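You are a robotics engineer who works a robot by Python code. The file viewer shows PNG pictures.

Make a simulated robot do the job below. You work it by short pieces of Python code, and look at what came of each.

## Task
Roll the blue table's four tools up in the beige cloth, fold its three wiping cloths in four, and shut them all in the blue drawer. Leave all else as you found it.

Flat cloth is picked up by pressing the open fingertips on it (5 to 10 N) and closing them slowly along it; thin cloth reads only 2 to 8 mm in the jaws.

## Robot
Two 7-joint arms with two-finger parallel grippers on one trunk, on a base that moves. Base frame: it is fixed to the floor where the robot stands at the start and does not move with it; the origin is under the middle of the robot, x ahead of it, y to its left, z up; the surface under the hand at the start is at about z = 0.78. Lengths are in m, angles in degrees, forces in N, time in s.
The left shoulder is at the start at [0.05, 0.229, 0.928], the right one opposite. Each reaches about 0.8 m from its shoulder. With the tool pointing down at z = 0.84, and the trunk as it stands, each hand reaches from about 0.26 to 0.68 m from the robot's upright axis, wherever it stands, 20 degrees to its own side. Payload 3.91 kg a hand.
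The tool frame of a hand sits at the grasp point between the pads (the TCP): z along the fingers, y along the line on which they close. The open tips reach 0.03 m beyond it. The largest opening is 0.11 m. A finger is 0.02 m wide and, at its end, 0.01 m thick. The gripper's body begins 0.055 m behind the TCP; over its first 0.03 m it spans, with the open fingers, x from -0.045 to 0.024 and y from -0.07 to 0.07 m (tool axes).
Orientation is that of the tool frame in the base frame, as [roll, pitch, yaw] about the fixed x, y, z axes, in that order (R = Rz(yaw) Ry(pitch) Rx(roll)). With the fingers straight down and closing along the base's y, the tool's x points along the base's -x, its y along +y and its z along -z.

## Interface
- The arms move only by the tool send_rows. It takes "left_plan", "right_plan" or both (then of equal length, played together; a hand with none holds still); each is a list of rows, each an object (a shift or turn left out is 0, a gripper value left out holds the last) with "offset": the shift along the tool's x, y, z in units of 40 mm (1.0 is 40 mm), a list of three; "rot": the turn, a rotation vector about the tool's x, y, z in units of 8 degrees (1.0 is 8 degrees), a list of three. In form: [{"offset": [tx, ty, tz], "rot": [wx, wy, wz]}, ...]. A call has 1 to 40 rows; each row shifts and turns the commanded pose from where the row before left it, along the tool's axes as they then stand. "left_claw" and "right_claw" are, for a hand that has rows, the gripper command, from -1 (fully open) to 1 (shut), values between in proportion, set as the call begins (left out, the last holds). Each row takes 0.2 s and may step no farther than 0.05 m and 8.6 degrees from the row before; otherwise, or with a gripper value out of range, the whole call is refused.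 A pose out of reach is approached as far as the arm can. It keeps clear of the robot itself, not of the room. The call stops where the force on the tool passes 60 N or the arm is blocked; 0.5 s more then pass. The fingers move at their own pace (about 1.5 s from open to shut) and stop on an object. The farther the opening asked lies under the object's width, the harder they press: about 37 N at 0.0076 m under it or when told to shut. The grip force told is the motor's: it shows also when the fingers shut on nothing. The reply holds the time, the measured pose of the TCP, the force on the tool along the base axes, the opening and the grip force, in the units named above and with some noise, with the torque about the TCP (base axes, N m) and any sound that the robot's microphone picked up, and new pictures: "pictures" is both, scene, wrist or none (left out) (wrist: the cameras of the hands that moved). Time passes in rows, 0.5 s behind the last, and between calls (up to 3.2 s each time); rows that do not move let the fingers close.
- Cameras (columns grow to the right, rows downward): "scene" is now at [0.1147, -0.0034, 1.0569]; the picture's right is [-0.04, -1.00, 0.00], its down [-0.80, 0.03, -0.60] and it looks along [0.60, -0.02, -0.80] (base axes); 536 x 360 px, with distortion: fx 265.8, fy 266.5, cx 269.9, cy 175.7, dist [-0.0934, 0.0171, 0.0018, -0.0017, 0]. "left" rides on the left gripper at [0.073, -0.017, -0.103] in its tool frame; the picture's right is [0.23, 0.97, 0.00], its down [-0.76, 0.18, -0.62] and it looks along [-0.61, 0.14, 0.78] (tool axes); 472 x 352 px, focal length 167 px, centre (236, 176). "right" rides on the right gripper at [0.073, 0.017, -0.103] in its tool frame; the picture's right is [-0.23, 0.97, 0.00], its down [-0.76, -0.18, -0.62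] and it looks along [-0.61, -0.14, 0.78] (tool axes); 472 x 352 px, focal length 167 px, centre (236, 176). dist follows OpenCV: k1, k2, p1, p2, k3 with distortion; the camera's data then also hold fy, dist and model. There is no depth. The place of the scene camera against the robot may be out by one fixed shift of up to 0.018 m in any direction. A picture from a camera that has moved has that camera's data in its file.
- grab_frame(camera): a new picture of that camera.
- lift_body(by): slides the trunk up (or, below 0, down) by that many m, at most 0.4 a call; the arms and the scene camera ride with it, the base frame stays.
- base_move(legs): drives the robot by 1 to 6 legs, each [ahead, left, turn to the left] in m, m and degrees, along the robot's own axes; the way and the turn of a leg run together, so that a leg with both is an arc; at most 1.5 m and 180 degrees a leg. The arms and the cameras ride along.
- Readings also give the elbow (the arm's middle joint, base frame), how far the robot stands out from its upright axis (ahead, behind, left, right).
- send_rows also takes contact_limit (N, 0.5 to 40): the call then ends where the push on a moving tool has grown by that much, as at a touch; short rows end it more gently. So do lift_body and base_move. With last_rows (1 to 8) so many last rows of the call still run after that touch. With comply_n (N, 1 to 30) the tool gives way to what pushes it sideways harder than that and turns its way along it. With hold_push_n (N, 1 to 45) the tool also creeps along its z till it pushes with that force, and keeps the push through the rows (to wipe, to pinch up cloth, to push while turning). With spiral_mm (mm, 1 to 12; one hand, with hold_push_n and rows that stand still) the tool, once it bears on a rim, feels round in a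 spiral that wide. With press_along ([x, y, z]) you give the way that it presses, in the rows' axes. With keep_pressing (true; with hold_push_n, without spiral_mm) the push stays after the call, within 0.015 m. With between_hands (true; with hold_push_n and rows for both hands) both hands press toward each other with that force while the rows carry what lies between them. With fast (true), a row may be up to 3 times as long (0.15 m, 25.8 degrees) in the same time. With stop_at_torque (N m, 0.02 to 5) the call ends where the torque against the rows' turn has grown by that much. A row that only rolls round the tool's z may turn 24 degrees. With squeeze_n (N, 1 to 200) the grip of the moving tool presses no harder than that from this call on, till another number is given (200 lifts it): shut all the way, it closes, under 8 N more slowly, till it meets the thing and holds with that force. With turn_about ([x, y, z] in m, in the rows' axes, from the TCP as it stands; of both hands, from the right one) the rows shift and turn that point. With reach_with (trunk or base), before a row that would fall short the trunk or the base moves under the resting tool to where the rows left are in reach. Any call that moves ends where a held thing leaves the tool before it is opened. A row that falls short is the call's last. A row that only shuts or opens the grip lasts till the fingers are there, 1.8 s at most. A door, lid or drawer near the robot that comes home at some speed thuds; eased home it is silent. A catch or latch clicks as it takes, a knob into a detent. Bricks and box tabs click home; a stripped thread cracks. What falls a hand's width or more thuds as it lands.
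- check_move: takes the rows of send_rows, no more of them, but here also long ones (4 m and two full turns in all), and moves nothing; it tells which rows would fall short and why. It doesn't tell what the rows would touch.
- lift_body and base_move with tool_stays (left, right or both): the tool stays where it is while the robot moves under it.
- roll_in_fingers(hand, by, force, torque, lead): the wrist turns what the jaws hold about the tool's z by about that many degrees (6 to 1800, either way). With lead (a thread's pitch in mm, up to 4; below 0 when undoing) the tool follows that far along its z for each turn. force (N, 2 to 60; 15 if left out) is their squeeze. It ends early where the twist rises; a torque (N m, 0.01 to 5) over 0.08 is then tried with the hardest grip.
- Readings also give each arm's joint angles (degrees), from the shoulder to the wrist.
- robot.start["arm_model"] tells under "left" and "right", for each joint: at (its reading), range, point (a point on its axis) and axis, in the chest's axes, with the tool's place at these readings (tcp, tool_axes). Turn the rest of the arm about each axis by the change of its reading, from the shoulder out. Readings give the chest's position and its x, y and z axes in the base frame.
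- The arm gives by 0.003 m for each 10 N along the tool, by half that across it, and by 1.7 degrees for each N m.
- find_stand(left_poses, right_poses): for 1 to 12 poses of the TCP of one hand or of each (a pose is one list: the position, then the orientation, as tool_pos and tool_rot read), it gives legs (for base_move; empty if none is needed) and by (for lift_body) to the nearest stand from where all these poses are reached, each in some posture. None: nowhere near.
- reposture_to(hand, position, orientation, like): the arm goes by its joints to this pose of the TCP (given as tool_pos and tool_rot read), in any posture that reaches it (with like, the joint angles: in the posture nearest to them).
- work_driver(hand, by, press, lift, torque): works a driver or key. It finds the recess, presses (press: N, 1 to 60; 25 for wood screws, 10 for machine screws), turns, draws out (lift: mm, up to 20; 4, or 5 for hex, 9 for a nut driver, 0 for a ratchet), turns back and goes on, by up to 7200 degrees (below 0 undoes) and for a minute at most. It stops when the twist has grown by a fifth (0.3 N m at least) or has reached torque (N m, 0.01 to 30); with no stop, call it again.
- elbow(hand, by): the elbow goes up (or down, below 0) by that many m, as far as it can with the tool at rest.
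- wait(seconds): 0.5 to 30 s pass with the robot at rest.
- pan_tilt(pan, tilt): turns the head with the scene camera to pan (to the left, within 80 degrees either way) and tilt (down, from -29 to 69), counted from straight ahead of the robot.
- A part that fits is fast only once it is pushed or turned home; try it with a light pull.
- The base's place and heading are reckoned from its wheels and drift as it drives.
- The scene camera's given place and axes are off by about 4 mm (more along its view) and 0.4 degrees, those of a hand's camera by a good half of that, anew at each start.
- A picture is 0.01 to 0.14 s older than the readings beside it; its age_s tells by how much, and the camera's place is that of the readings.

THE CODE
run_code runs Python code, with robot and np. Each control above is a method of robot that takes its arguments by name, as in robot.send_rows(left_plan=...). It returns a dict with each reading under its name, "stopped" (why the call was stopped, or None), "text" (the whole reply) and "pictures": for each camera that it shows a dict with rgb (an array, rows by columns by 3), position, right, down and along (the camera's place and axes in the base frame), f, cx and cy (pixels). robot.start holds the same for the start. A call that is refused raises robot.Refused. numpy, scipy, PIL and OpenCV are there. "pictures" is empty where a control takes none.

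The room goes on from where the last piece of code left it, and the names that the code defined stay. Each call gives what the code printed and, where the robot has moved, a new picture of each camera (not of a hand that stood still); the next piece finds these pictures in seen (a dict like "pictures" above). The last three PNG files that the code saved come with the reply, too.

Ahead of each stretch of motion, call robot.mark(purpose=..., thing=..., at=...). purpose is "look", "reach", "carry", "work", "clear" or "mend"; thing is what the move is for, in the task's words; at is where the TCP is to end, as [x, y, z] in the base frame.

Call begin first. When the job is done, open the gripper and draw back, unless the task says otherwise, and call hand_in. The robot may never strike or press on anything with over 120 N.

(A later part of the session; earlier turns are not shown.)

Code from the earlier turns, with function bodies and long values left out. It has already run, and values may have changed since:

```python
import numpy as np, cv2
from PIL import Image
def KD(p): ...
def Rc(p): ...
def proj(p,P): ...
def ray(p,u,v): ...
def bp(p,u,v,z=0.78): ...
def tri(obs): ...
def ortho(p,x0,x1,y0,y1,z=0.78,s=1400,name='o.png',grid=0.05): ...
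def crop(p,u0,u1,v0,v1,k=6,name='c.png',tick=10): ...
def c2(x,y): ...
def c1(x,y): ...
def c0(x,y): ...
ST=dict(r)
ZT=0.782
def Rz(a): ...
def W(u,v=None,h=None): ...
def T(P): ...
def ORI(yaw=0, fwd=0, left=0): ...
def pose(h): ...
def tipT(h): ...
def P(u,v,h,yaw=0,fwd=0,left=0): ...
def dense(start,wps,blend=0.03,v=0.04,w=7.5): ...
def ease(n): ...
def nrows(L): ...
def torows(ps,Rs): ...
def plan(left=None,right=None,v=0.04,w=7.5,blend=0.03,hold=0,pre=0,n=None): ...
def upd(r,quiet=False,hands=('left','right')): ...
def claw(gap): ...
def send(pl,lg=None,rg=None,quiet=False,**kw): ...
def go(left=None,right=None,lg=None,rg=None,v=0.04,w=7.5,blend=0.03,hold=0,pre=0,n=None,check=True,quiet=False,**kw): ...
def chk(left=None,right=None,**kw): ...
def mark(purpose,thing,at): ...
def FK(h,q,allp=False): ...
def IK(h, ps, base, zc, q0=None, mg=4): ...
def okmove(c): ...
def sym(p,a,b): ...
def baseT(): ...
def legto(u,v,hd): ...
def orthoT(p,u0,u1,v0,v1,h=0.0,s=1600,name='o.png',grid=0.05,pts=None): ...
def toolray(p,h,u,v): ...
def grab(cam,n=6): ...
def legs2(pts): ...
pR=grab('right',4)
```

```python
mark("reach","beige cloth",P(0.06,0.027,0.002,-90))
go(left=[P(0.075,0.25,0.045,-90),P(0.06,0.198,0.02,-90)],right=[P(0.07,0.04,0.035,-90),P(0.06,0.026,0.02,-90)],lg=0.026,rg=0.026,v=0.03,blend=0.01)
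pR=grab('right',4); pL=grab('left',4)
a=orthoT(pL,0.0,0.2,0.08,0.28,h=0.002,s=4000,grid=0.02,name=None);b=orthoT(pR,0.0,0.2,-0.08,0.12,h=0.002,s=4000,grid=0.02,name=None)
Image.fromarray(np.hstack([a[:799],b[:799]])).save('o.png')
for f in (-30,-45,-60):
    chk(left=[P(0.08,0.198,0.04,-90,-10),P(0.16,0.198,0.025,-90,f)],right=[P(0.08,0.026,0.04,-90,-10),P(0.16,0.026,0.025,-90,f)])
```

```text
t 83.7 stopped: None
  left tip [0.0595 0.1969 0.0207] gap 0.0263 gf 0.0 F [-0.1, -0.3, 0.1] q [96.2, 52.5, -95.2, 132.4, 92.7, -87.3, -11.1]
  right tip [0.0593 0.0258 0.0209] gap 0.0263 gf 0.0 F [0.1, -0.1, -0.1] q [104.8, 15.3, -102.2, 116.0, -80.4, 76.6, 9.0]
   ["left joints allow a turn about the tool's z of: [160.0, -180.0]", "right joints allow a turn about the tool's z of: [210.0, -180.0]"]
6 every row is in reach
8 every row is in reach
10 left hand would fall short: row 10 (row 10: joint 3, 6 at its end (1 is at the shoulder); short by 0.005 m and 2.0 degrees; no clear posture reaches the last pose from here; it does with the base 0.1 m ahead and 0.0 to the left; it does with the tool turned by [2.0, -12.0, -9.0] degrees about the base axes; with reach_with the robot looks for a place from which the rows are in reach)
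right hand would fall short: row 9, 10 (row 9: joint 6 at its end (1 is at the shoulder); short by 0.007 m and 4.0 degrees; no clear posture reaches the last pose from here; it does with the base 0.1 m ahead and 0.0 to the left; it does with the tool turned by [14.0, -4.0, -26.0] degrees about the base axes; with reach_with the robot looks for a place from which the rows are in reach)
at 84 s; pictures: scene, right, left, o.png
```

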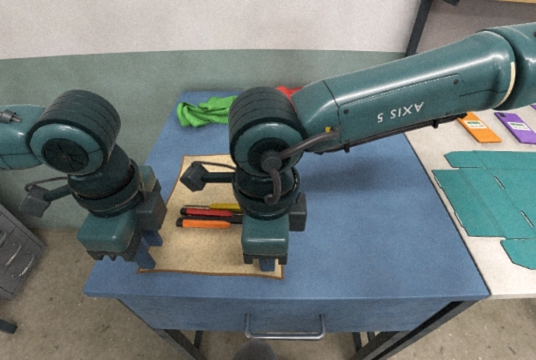

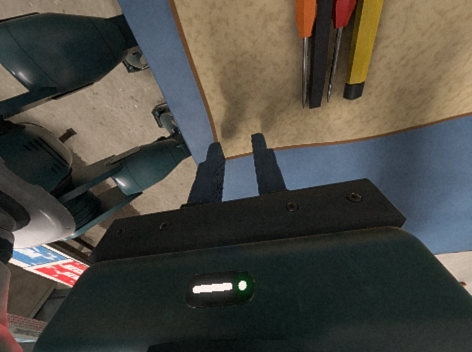

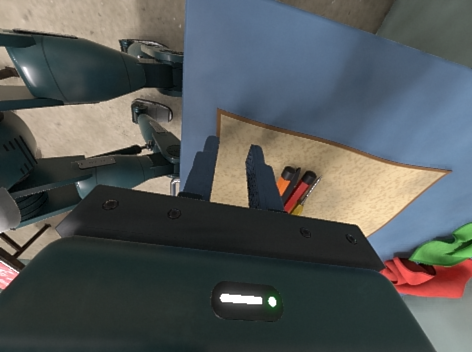

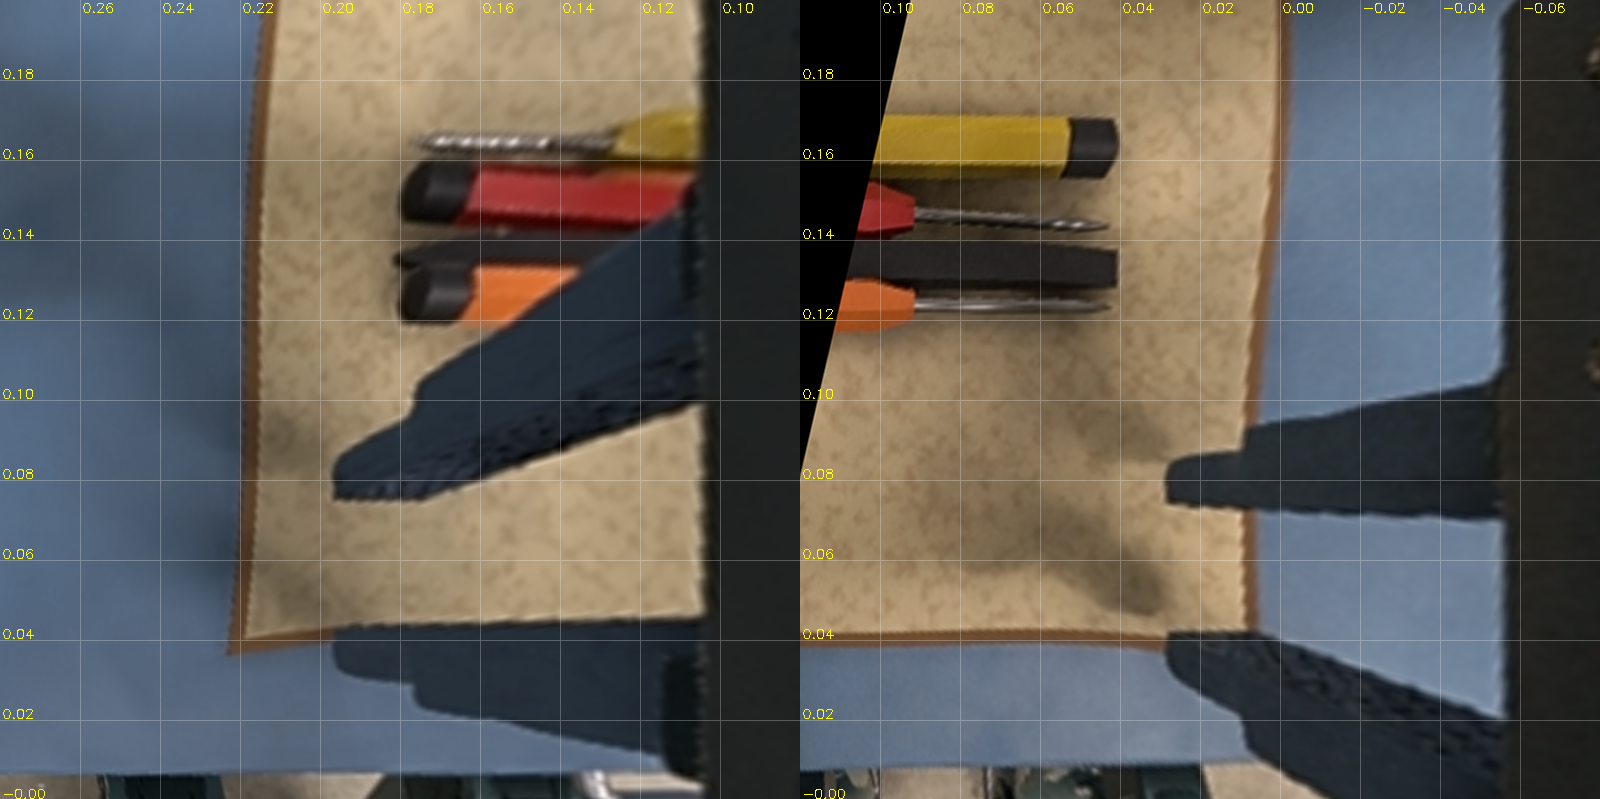

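```python
go(left=[P(0.056,0.198,0.003,-90)],right=[P(0.054,0.026,0.003,-90)],v=0.008,quiet=True)
Z={'offset':[0,0,0],'rot':[0,0,0]}
def still(n,hands=('left','right')): return {h+'_plan':[Z]*n for h in hands}
mark("work","beige cloth",P(0.054,0.026,0.0,-90))
send(still(4),hold_push_n=7)
send(still(5),lg=0,rg=0,hold_push_n=7,squeeze_n=7.5)
pR=grab('right',4); pL=grab('left',4)
def wcrop(name='c.png',k=4,ps=None):
    ims=[cv2.resize(p['rgb'][20:230,130:340],None,fx=k,fy=k,interpolation=cv2.INTER_CUBIC) for p in (ps or (pL,pR))]
    Image.fromarray(np.hstack(ims)).save(name)
wcrop()
```

```text
t 85.7 stopped: None
  left tip [0.0566 0.1988 0.0001] gap 0.0263 gf 0.0 F [-0.2, 1.1, 9.0] q [93.4, 52.9, -96.9, 133.0, 88.7, -85.5, -11.3]
  right tip [0.054  0.0269 0.0015] gap 0.0263 gf 0.0 F [0.7, -0.5, 7.3] q [102.8, 14.5, -104.0, 116.6, -83.3, 75.0, 10.6]
   ["left joints allow a turn about the tool's z of: [160.0, -180.0]", "right joints allow a turn about the tool's z of: [160.0, -180.0]"]
t 88.5 stopped: None
  left tip [0.0567 0.1982 0.0002] gap 0.004 gf 4.7 F [1.0, -1.6, 7.0] q [93.3, 53.0, -96.7, 133.1, 88.5, -85.4, -11.3]
  right tip [0.0537 0.027  0.0015] gap 0.0025 gf 9.7 F [-0.3, -0.8, 6.9] q [102.8, 14.6, -104.0, 116.9, -83.6, 74.9, 11.0]
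   ["left joints allow a turn about the tool's z of: [160.0, -180.0]", "right joints allow a turn about the tool's z of: [160.0, -180.0]"]
at 89 s; pictures: scene, right, left, c.png
```

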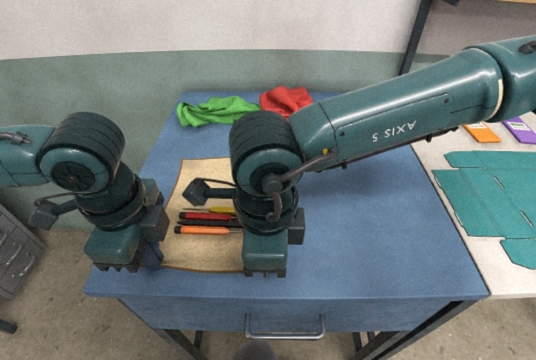

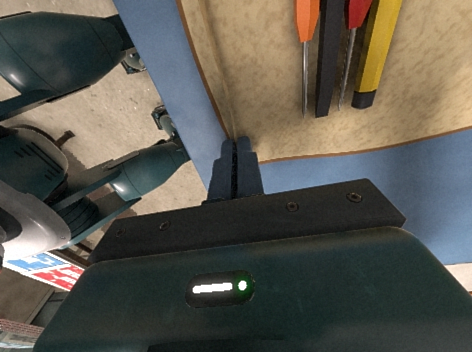

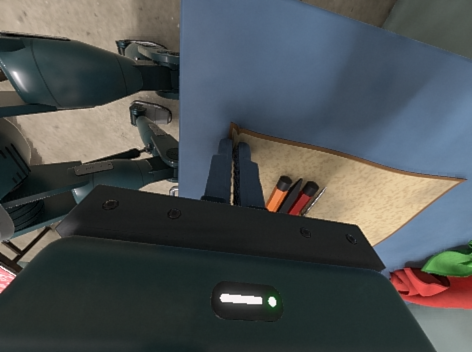

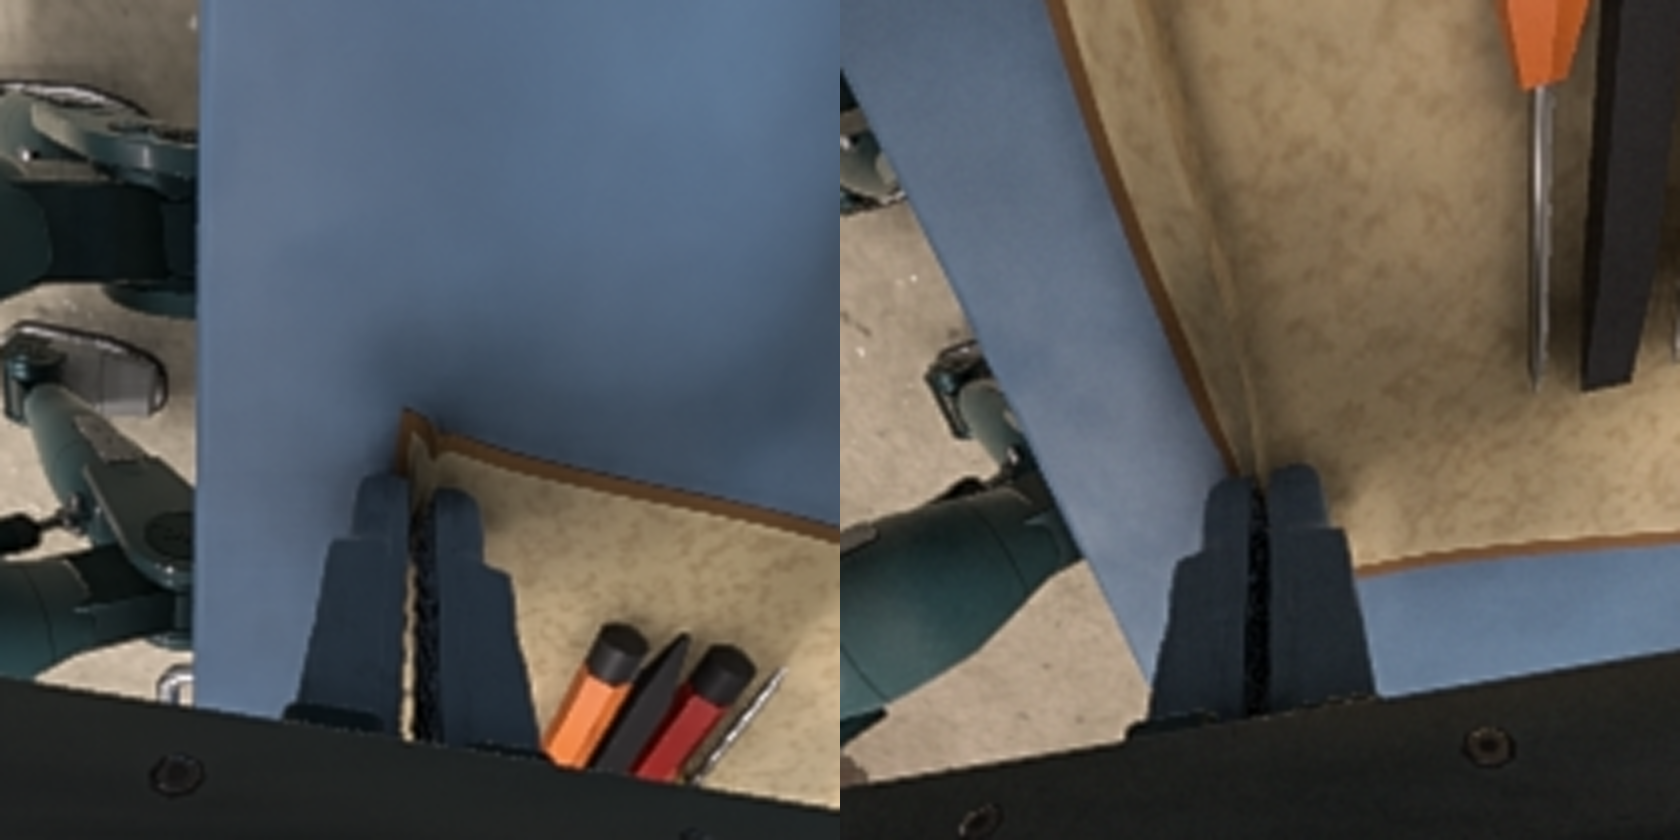

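```python
send(still(1),lg=0,rg=0,squeeze_n=20,quiet=True)
mark("work","beige cloth",P(0.15,0.026,0.02,-90,-45))
arc=[(0.059,0.012,-4),(0.072,0.034,-12),(0.100,0.050,-25),(0.130,0.046,-37),(0.148,0.024,-45)]
go(left=[P(u+0.002,0.198,h,-90,f) for u,h,f in arc],right=[P(u,0.027,h+0.001,-90,f) for u,h,f in arc],v=0.012,w=4,blend=0.004)
pR=grab('right',4); pL=grab('left',4); p=grab('scene',6)
wcrop(); crop(p,110,330,150,300,7,'c2.png')
```

```text
t 92.7 stopped: None
  left tip [0.149  0.1983 0.0208] gap 0.0022 gf 19.3 F [-0.1, 0.5, 0.6] q [93.1, 25.3, -107.2, 67.6, 127.8, -111.5, -48.0]
  right tip [0.1484 0.0266 0.022 ] gap 0.0022 gf 17.7 F [-0.2, 0.3, -0.1] q [87.5, 1.0, -98.3, 50.3, -50.8, 110.8, -35.4]
   ["left joints allow a turn about the tool's z of: [120.0, -230.0]", "right joints allow a turn about the tool's z of: [220.0, -140.0]"]
at 99 s; pictures: scene, right, left, c.png, c2.png
```

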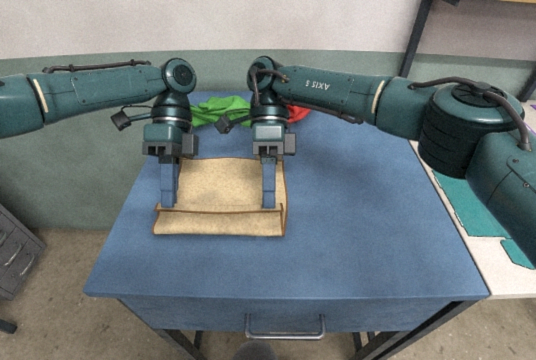

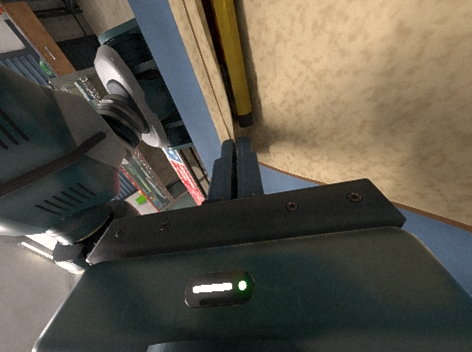

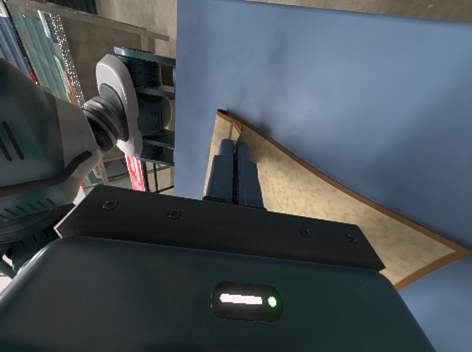

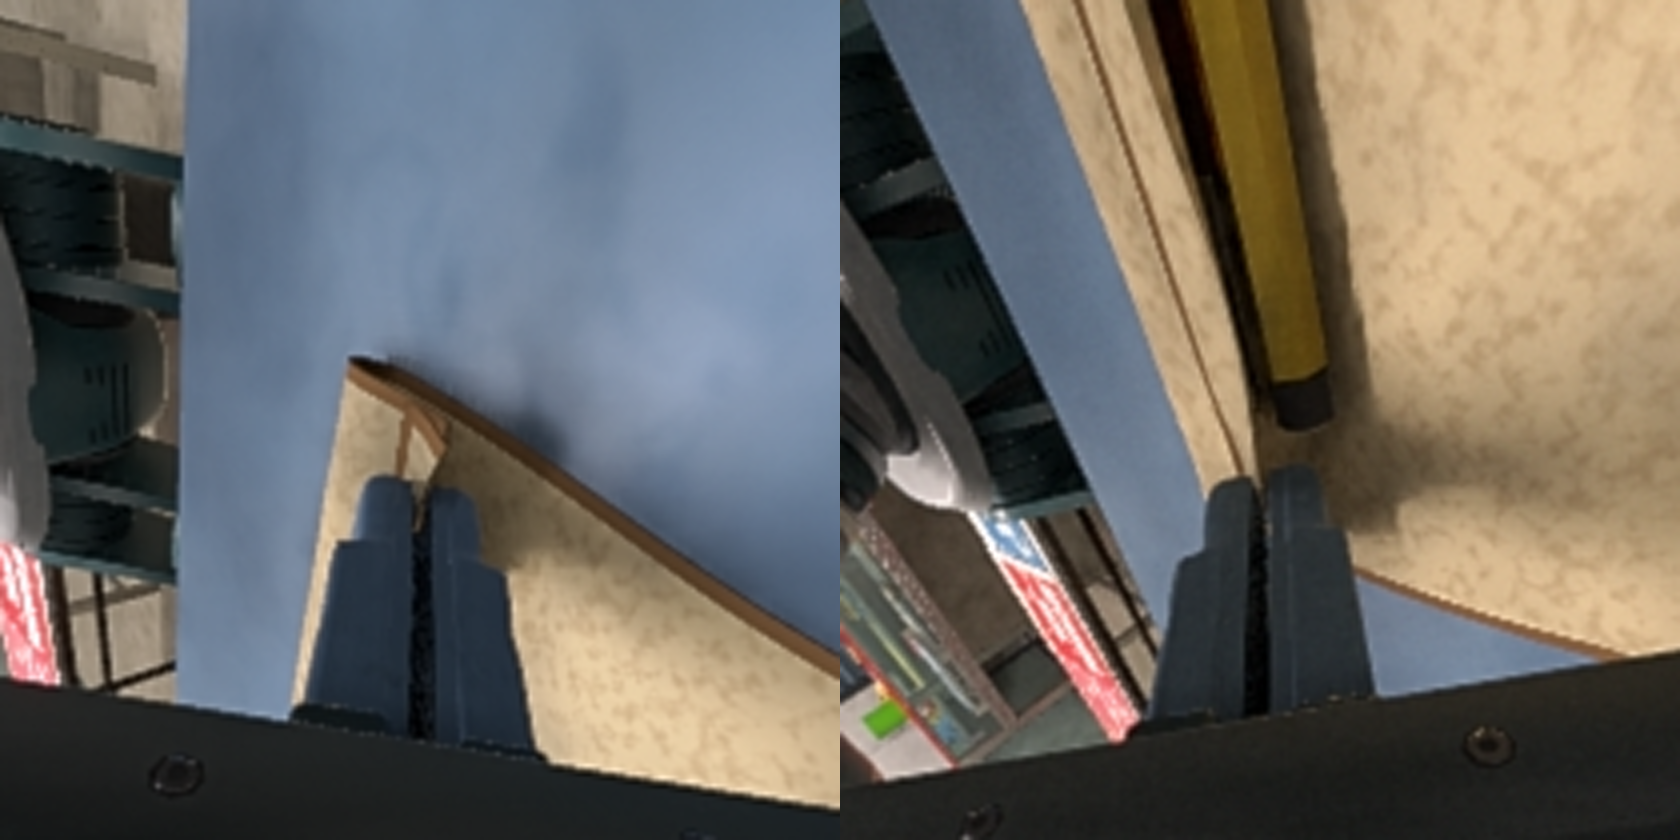

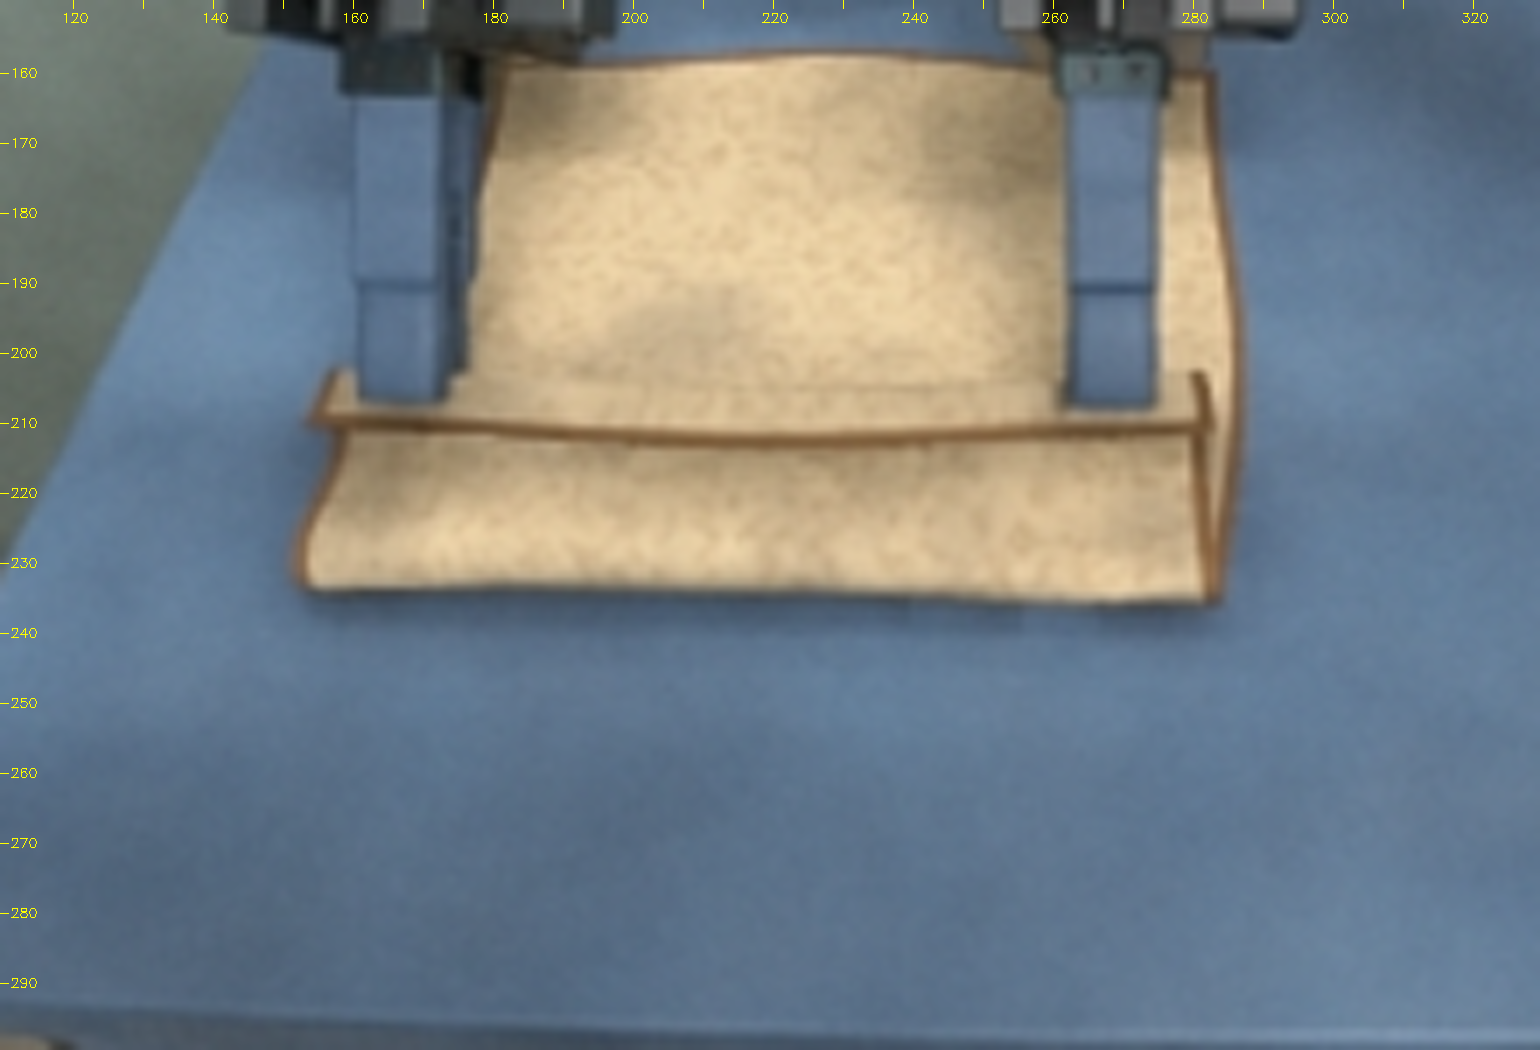

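```python
print(T(bp(p,220,234,ZT+0.006)),T(bp(p,230,157,ZT+0.002)))
go(left=[P(0.158,0.198,0.015,-90,-45)],right=[P(0.157,0.027,0.016,-90,-45)],v=0.005,quiet=True)
mark("clear","beige cloth",P(0.2,0.026,0.035,-90,-40))
go(left=[P(0.160,0.198,0.017,-90,-45)],right=[P(0.159,0.027,0.018,-90,-45)],lg=0.012,rg=0.012,n=2,quiet=True)
go(left=[P(0.18,0.198,0.022,-90,-43),P(0.21,0.198,0.035,-90,-32)],right=[P(0.18,0.027,0.023,-90,-43),P(0.21,0.027,0.035,-90,-32)],v=0.012,blend=0.005)
pR=grab('right',4); pL=grab('left',4); p=grab('scene',6)
wcrop(); crop(p,110,330,150,300,7,'c2.png')
```

```text
[0.0955 0.1075 0.006 ] [0.2896 0.116  0.002 ]
t 106.4 stopped: None
  left tip [0.2103 0.1979 0.0347] gap 0.0122 gf 0.0 F [-0.1, 0.3, 0.4] q [96.8, 22.2, -106.4, 60.5, 121.2, -107.1, -53.3]
  right tip [0.2097 0.0272 0.0348] gap 0.0122 gf 0.1 F [-0.5, 0.2, 0.1] q [92.2, -3.5, -99.7, 39.8, -58.3, 108.7, -43.5]
   ["left joints allow a turn about the tool's z of: [120.0, -240.0]", "right joints allow a turn about the tool's z of: [230.0, -130.0]"]
at 106 s; pictures: scene, right, left, c.png, c2.png
```

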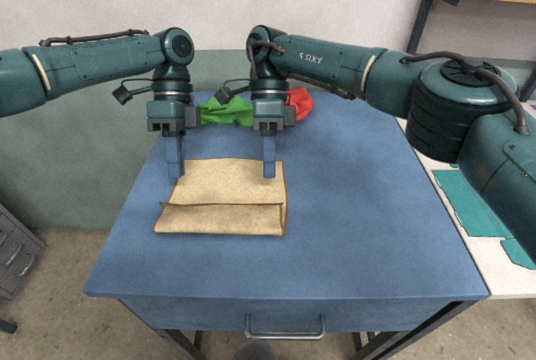

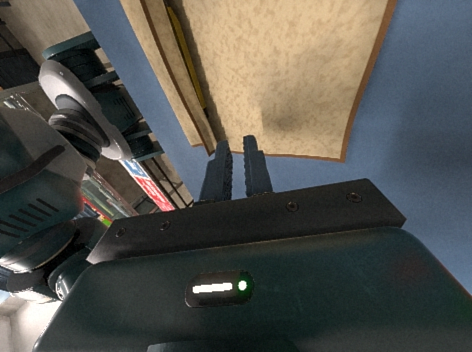

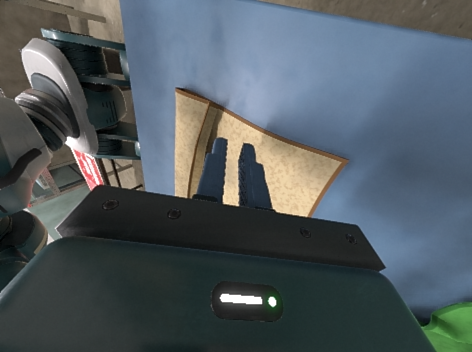

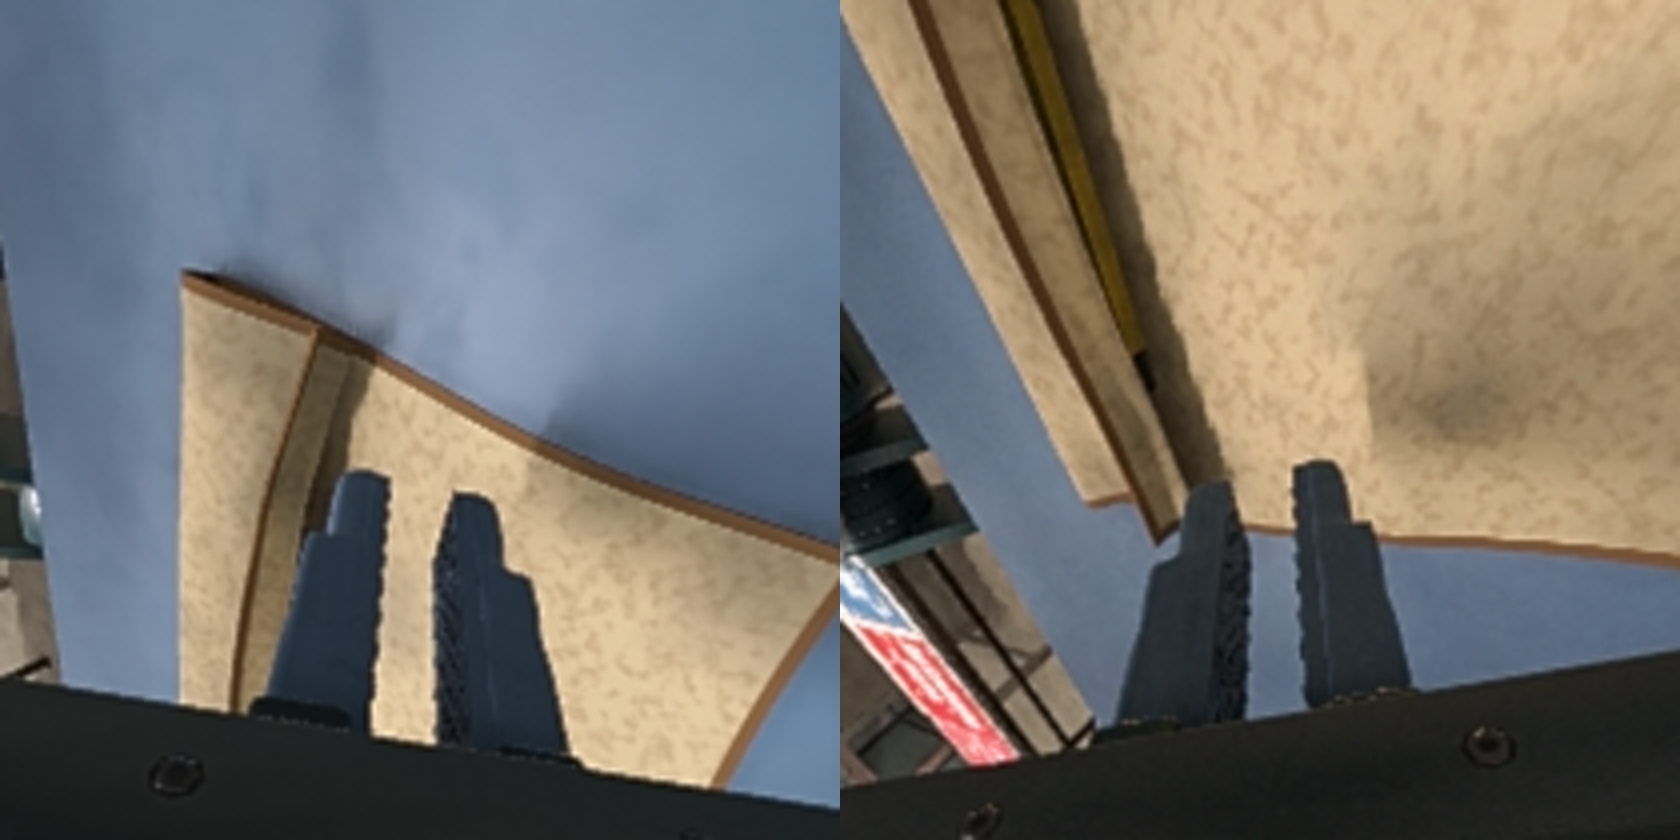

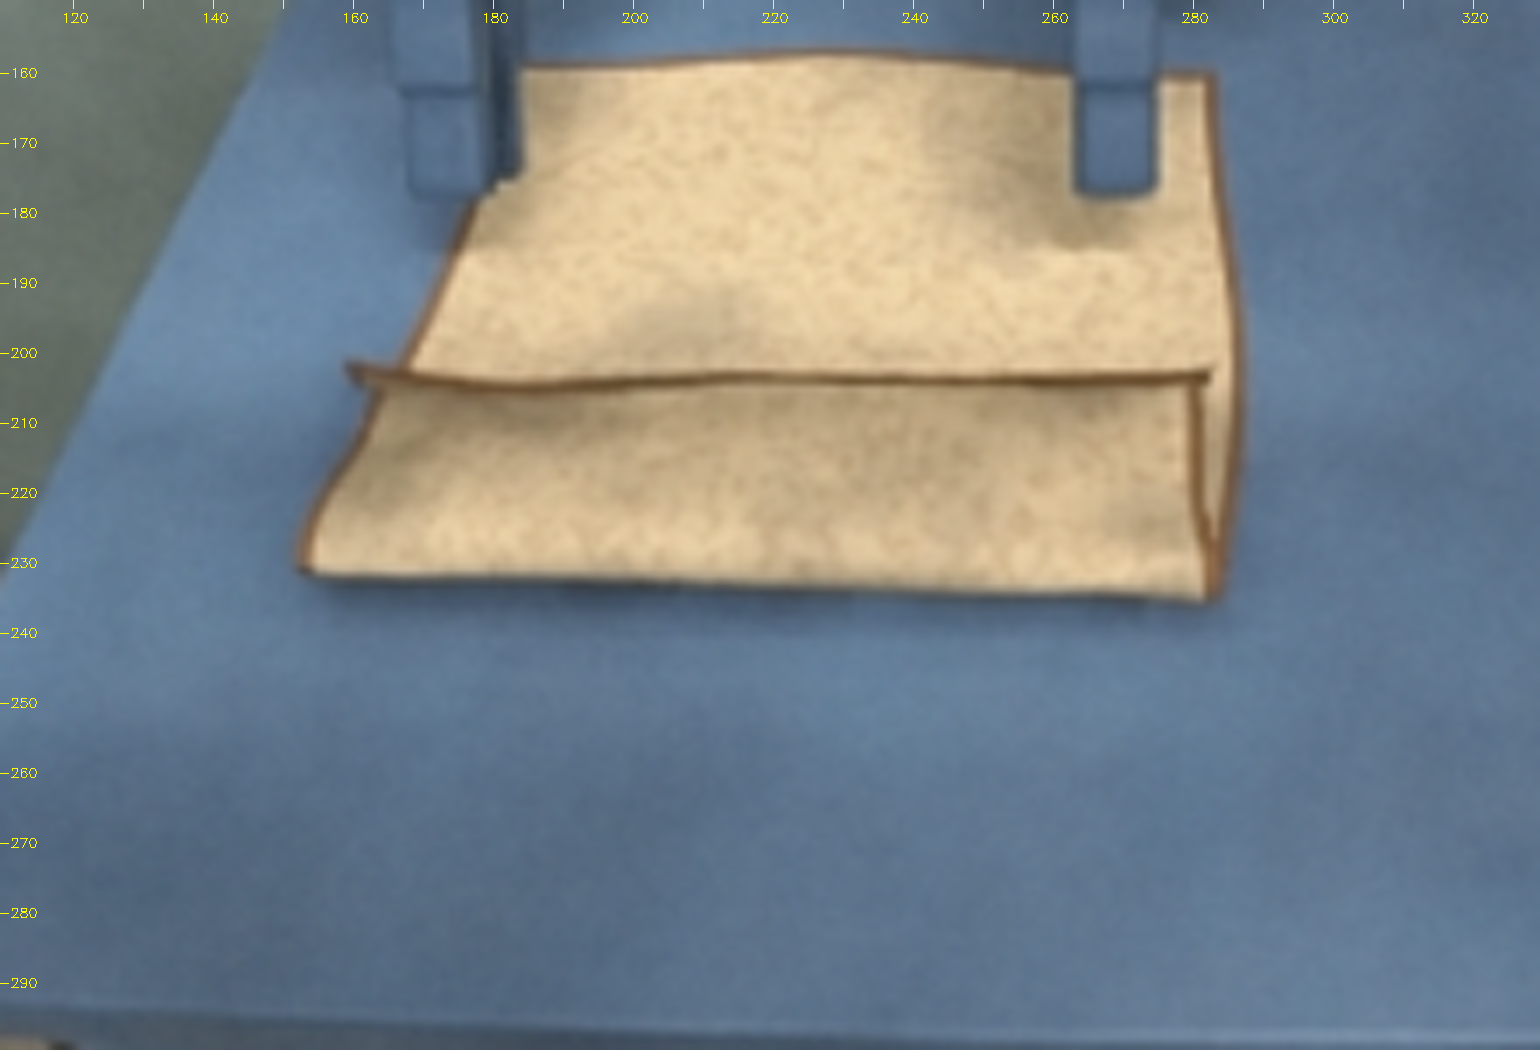

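```python
SOFF=np.array([0.008,-0.001,0])
def fixs(p):
    q=dict(p); q['position']=p['position']+Rz(ST['robot x, y, heading'][2]).apply(SOFF); return q
ps=fixs(p)
for o in ([(ps,159.3,201.3),(pL,209,101.5)],[(ps,282.5,203),(pR,209,155.5)],[(ps,152,231),(pL,175,88)],[(ps,283.5,235),(pR,191,145)]):
    X,e=tri(o); print(T(X),np.round(e,4))
print('yellow far side',T(bp(pR,130+(1090-840)/4,20+200/4,ZT+0.006)))
```

```text
[0.1611 0.2218 0.0165] [0.0008 0.0008]
[0.1564 0.0052 0.0233] [0.0001 0.0001]
[0.1052 0.218  0.0081] [0.002 0.002]
[0.1051 0.0035 0.0045] [0.0002 0.0002]
yellow far side [0.1585 0.09   0.006 ]
at 106 s; pictures: none, as the robot has not moved
```

```python
mark("work","beige cloth",P(0.185,0.035,0.008,-90,-30))
a1=[(0.185,0.052,-30),(0.14,0.05,-30),(0.133,0.024,-30)]
go(left=[P(u,0.195,h,-90,f) for u,h,f in a1],right=[P(u,0.036,h,-90,f) for u,h,f in a1],lg=0.002,rg=0.002,v=0.025,blend=0.008,quiet=True)
a2=[(0.155,0.021,-30),(0.170,0.010,-30),(0.178,0.0075,-30),(0.195,0.008,-30),(0.215,0.03,-25)]
go(left=[P(u,0.195,h-0.001,-90,f) for u,h,f in a2],right=[P(u,0.036,h,-90,f) for u,h,f in a2],v=0.008,blend=0.002)
pR=grab('right',4); pL=grab('left',4); p=grab('scene',6)
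wcrop(); crop(p,110,330,150,300,7,'c2.png')
```

```text
t 111.1 stopped: None
  left tip [0.2152 0.1951 0.0285] gap 0.0 gf 3.9 F [-0.3, 0.2, 0.4] q [98.2, 25.0, -106.2, 67.3, 117.8, -100.9, -50.4]
  right tip [0.2149 0.0352 0.0306] gap 0.0 gf 0.1 F [-0.2, -0.1, 0.1] q [94.1, -0.7, -100.2, 48.4, -60.9, 101.4, -39.8]
   ["left joints allow a turn about the tool's z of: [120.0, -230.0]", "right joints allow a turn about the tool's z of: [220.0, -130.0]"]
at 111 s; pictures: scene, right, left, c.png, c2.png
```

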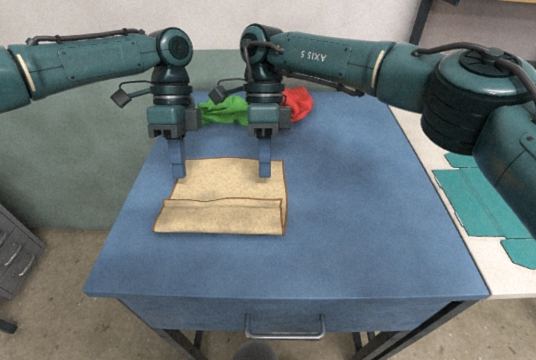

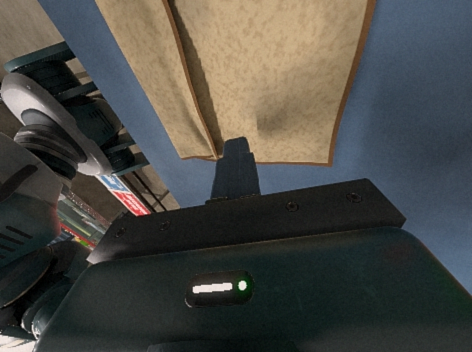

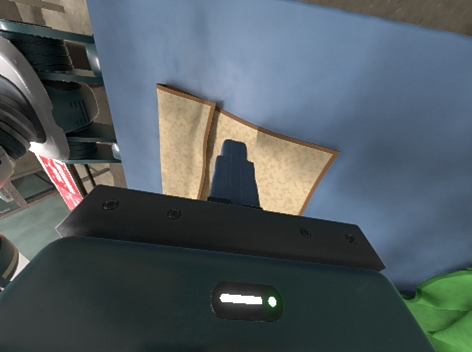

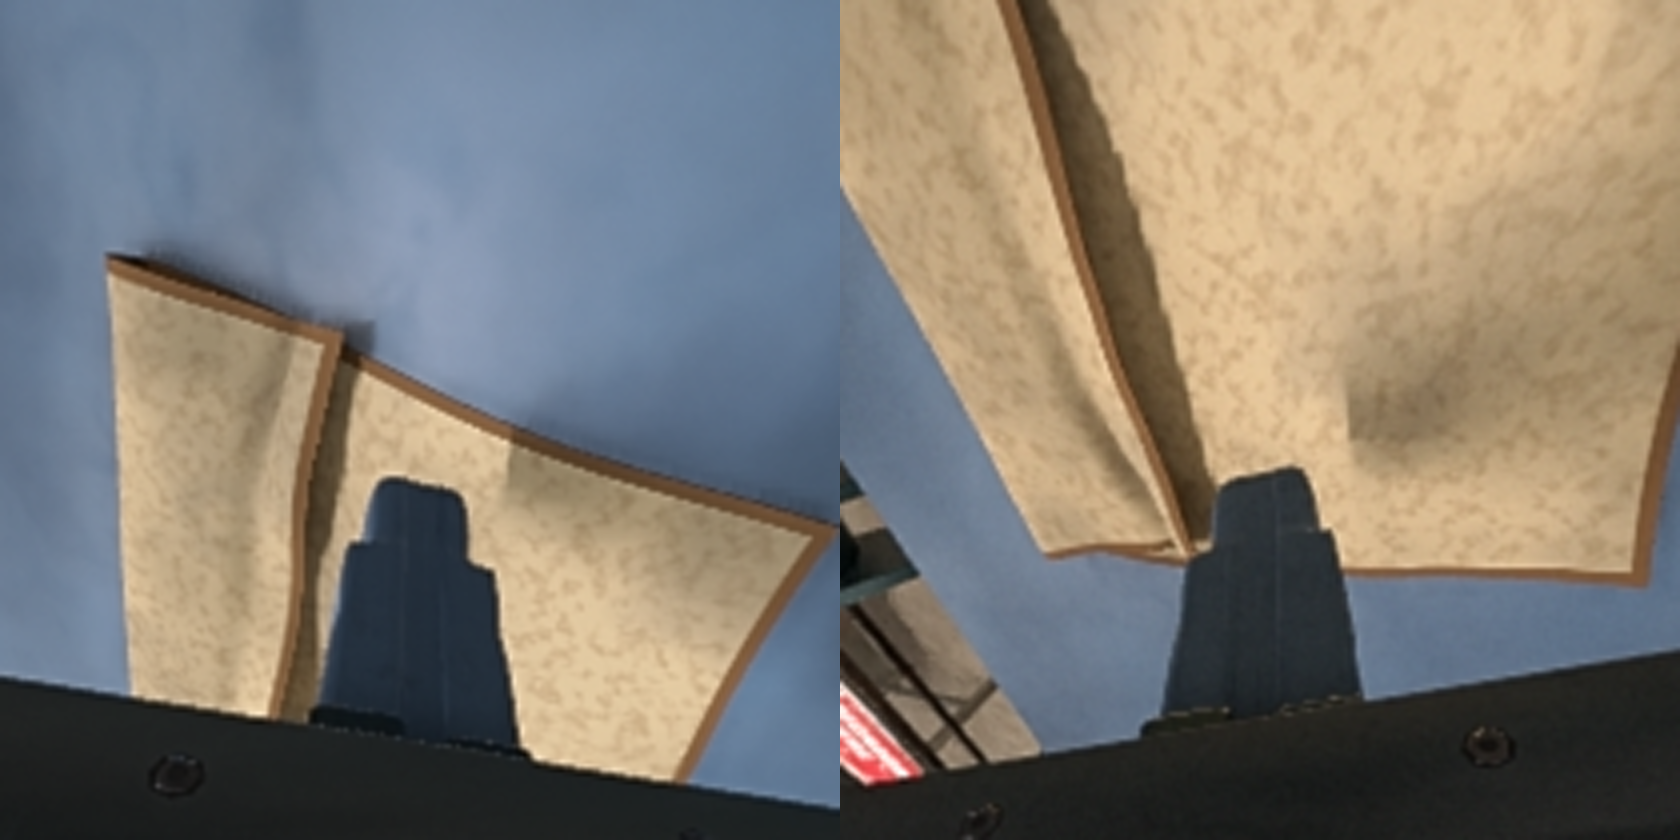

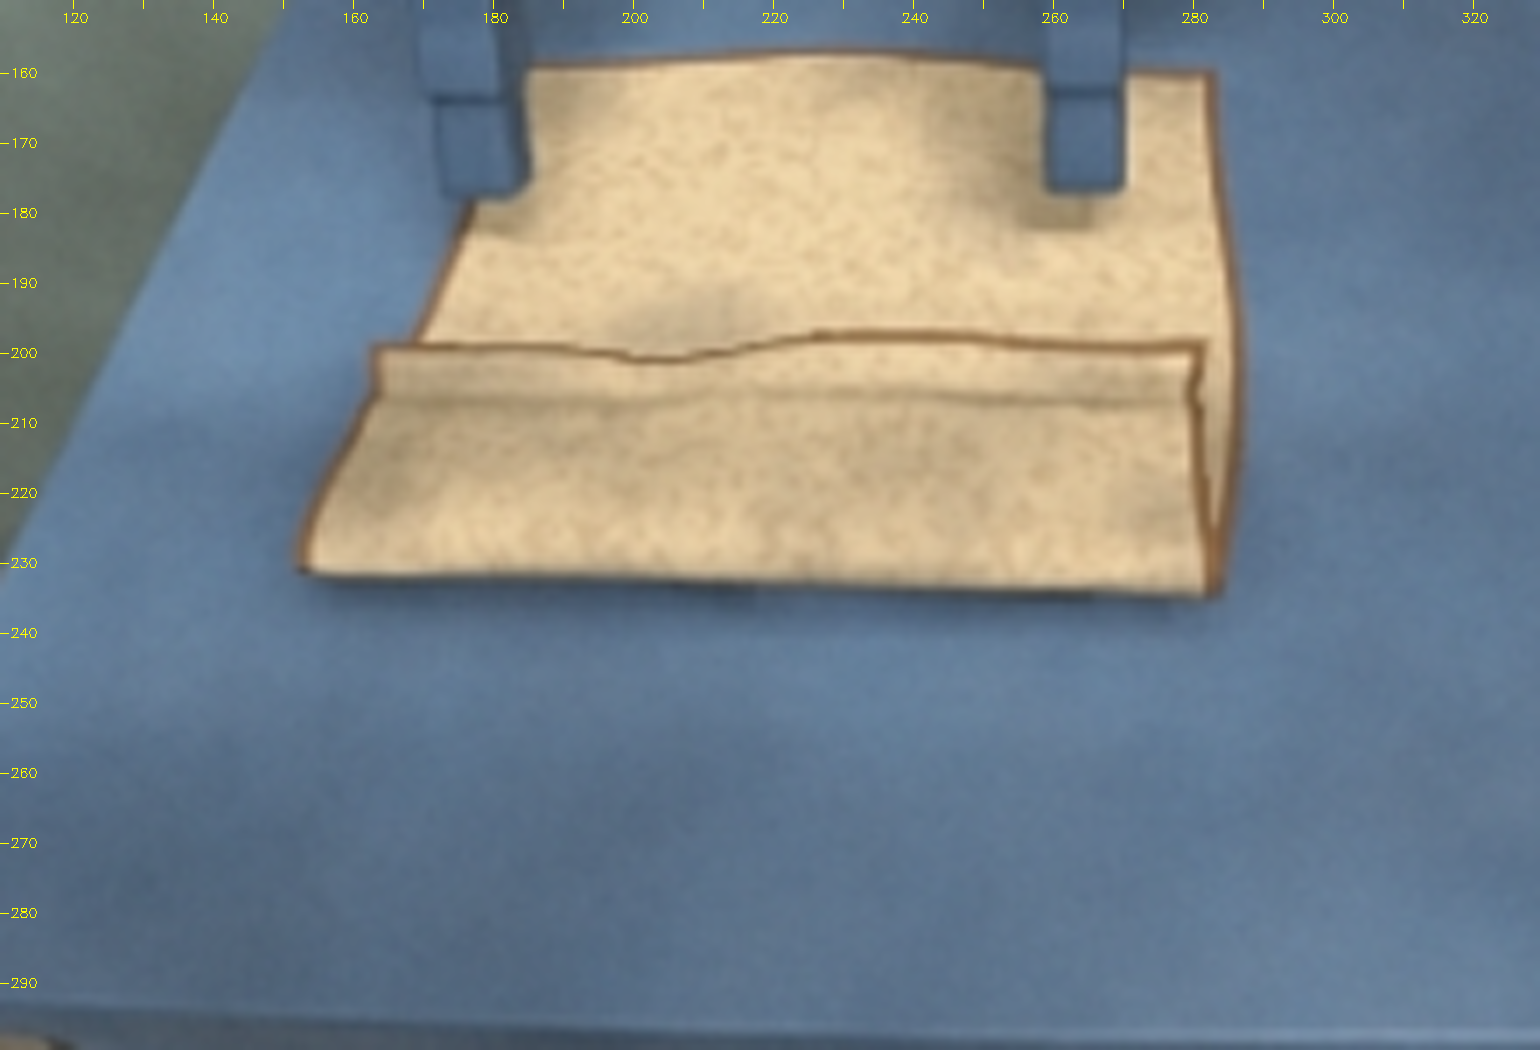

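```python
mark("reach","beige cloth",P(0.278,0.026,0.002,-90))
go(left=[P(0.26,0.196,0.03,-90,-5),P(0.278,0.196,0.018,-90)],right=[P(0.26,0.028,0.03,-90,-5),P(0.278,0.026,0.018,-90)],lg=0.024,rg=0.024,v=0.025,blend=0.008)
pR=grab('right',4); pL=grab('left',4)
a=orthoT(pL,0.12,0.32,0.08,0.28,h=0.002,s=4000,grid=0.02,name=None);b=orthoT(pR,0.12,0.32,-0.08,0.12,h=0.002,s=4000,grid=0.02,name=None)
Image.fromarray(np.hstack([a[:799],b[:799]])).save('o.png')
for f in (30,45):
    chk(left=[P(0.2,0.196,0.05,-90,20),P(0.085,0.196,0.015,-90,f)],right=[P(0.2,0.026,0.05,-90,20),P(0.085,0.026,0.015,-90,f)])
```

```text
t 112.6 stopped: None
  left tip [0.2781 0.1963 0.0193] gap 0.0241 gf 0.1 F [0.2, -0.2, 0.1] q [101.3, 30.0, -107.2, 78.3, 102.2, -80.5, -45.4]
  right tip [0.2784 0.0262 0.0183] gap 0.0241 gf 0.1 F [0.0, -0.1, 0.0] q [98.7, 4.9, -104.6, 62.6, -76.2, 82.2, -33.2]
   ["left joints allow a turn about the tool's z of: [120.0, -230.0]", "right joints allow a turn about the tool's z of: [210.0, -140.0]"]
7 left hand would fall short: row 6, 7 (row 6: joint 4 at its end (1 is at the shoulder); short by 0.006 m and 0.0 degrees; the last pose is in reach with the trunk moved by 0.1 m; with reach_with the robot looks for a place from which the rows are in reach)
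7 left hand would fall short: row 6, 7 (row 6: joint 4 at its end (1 is at the shoulder); short by 0.033 m and 6.0 degrees; the last pose is in reach with the trunk moved by 0.1 m; with reach_with the robot looks for a place from which the rows are in reach)
at 113 s; pictures: scene, right, left, o.png
```

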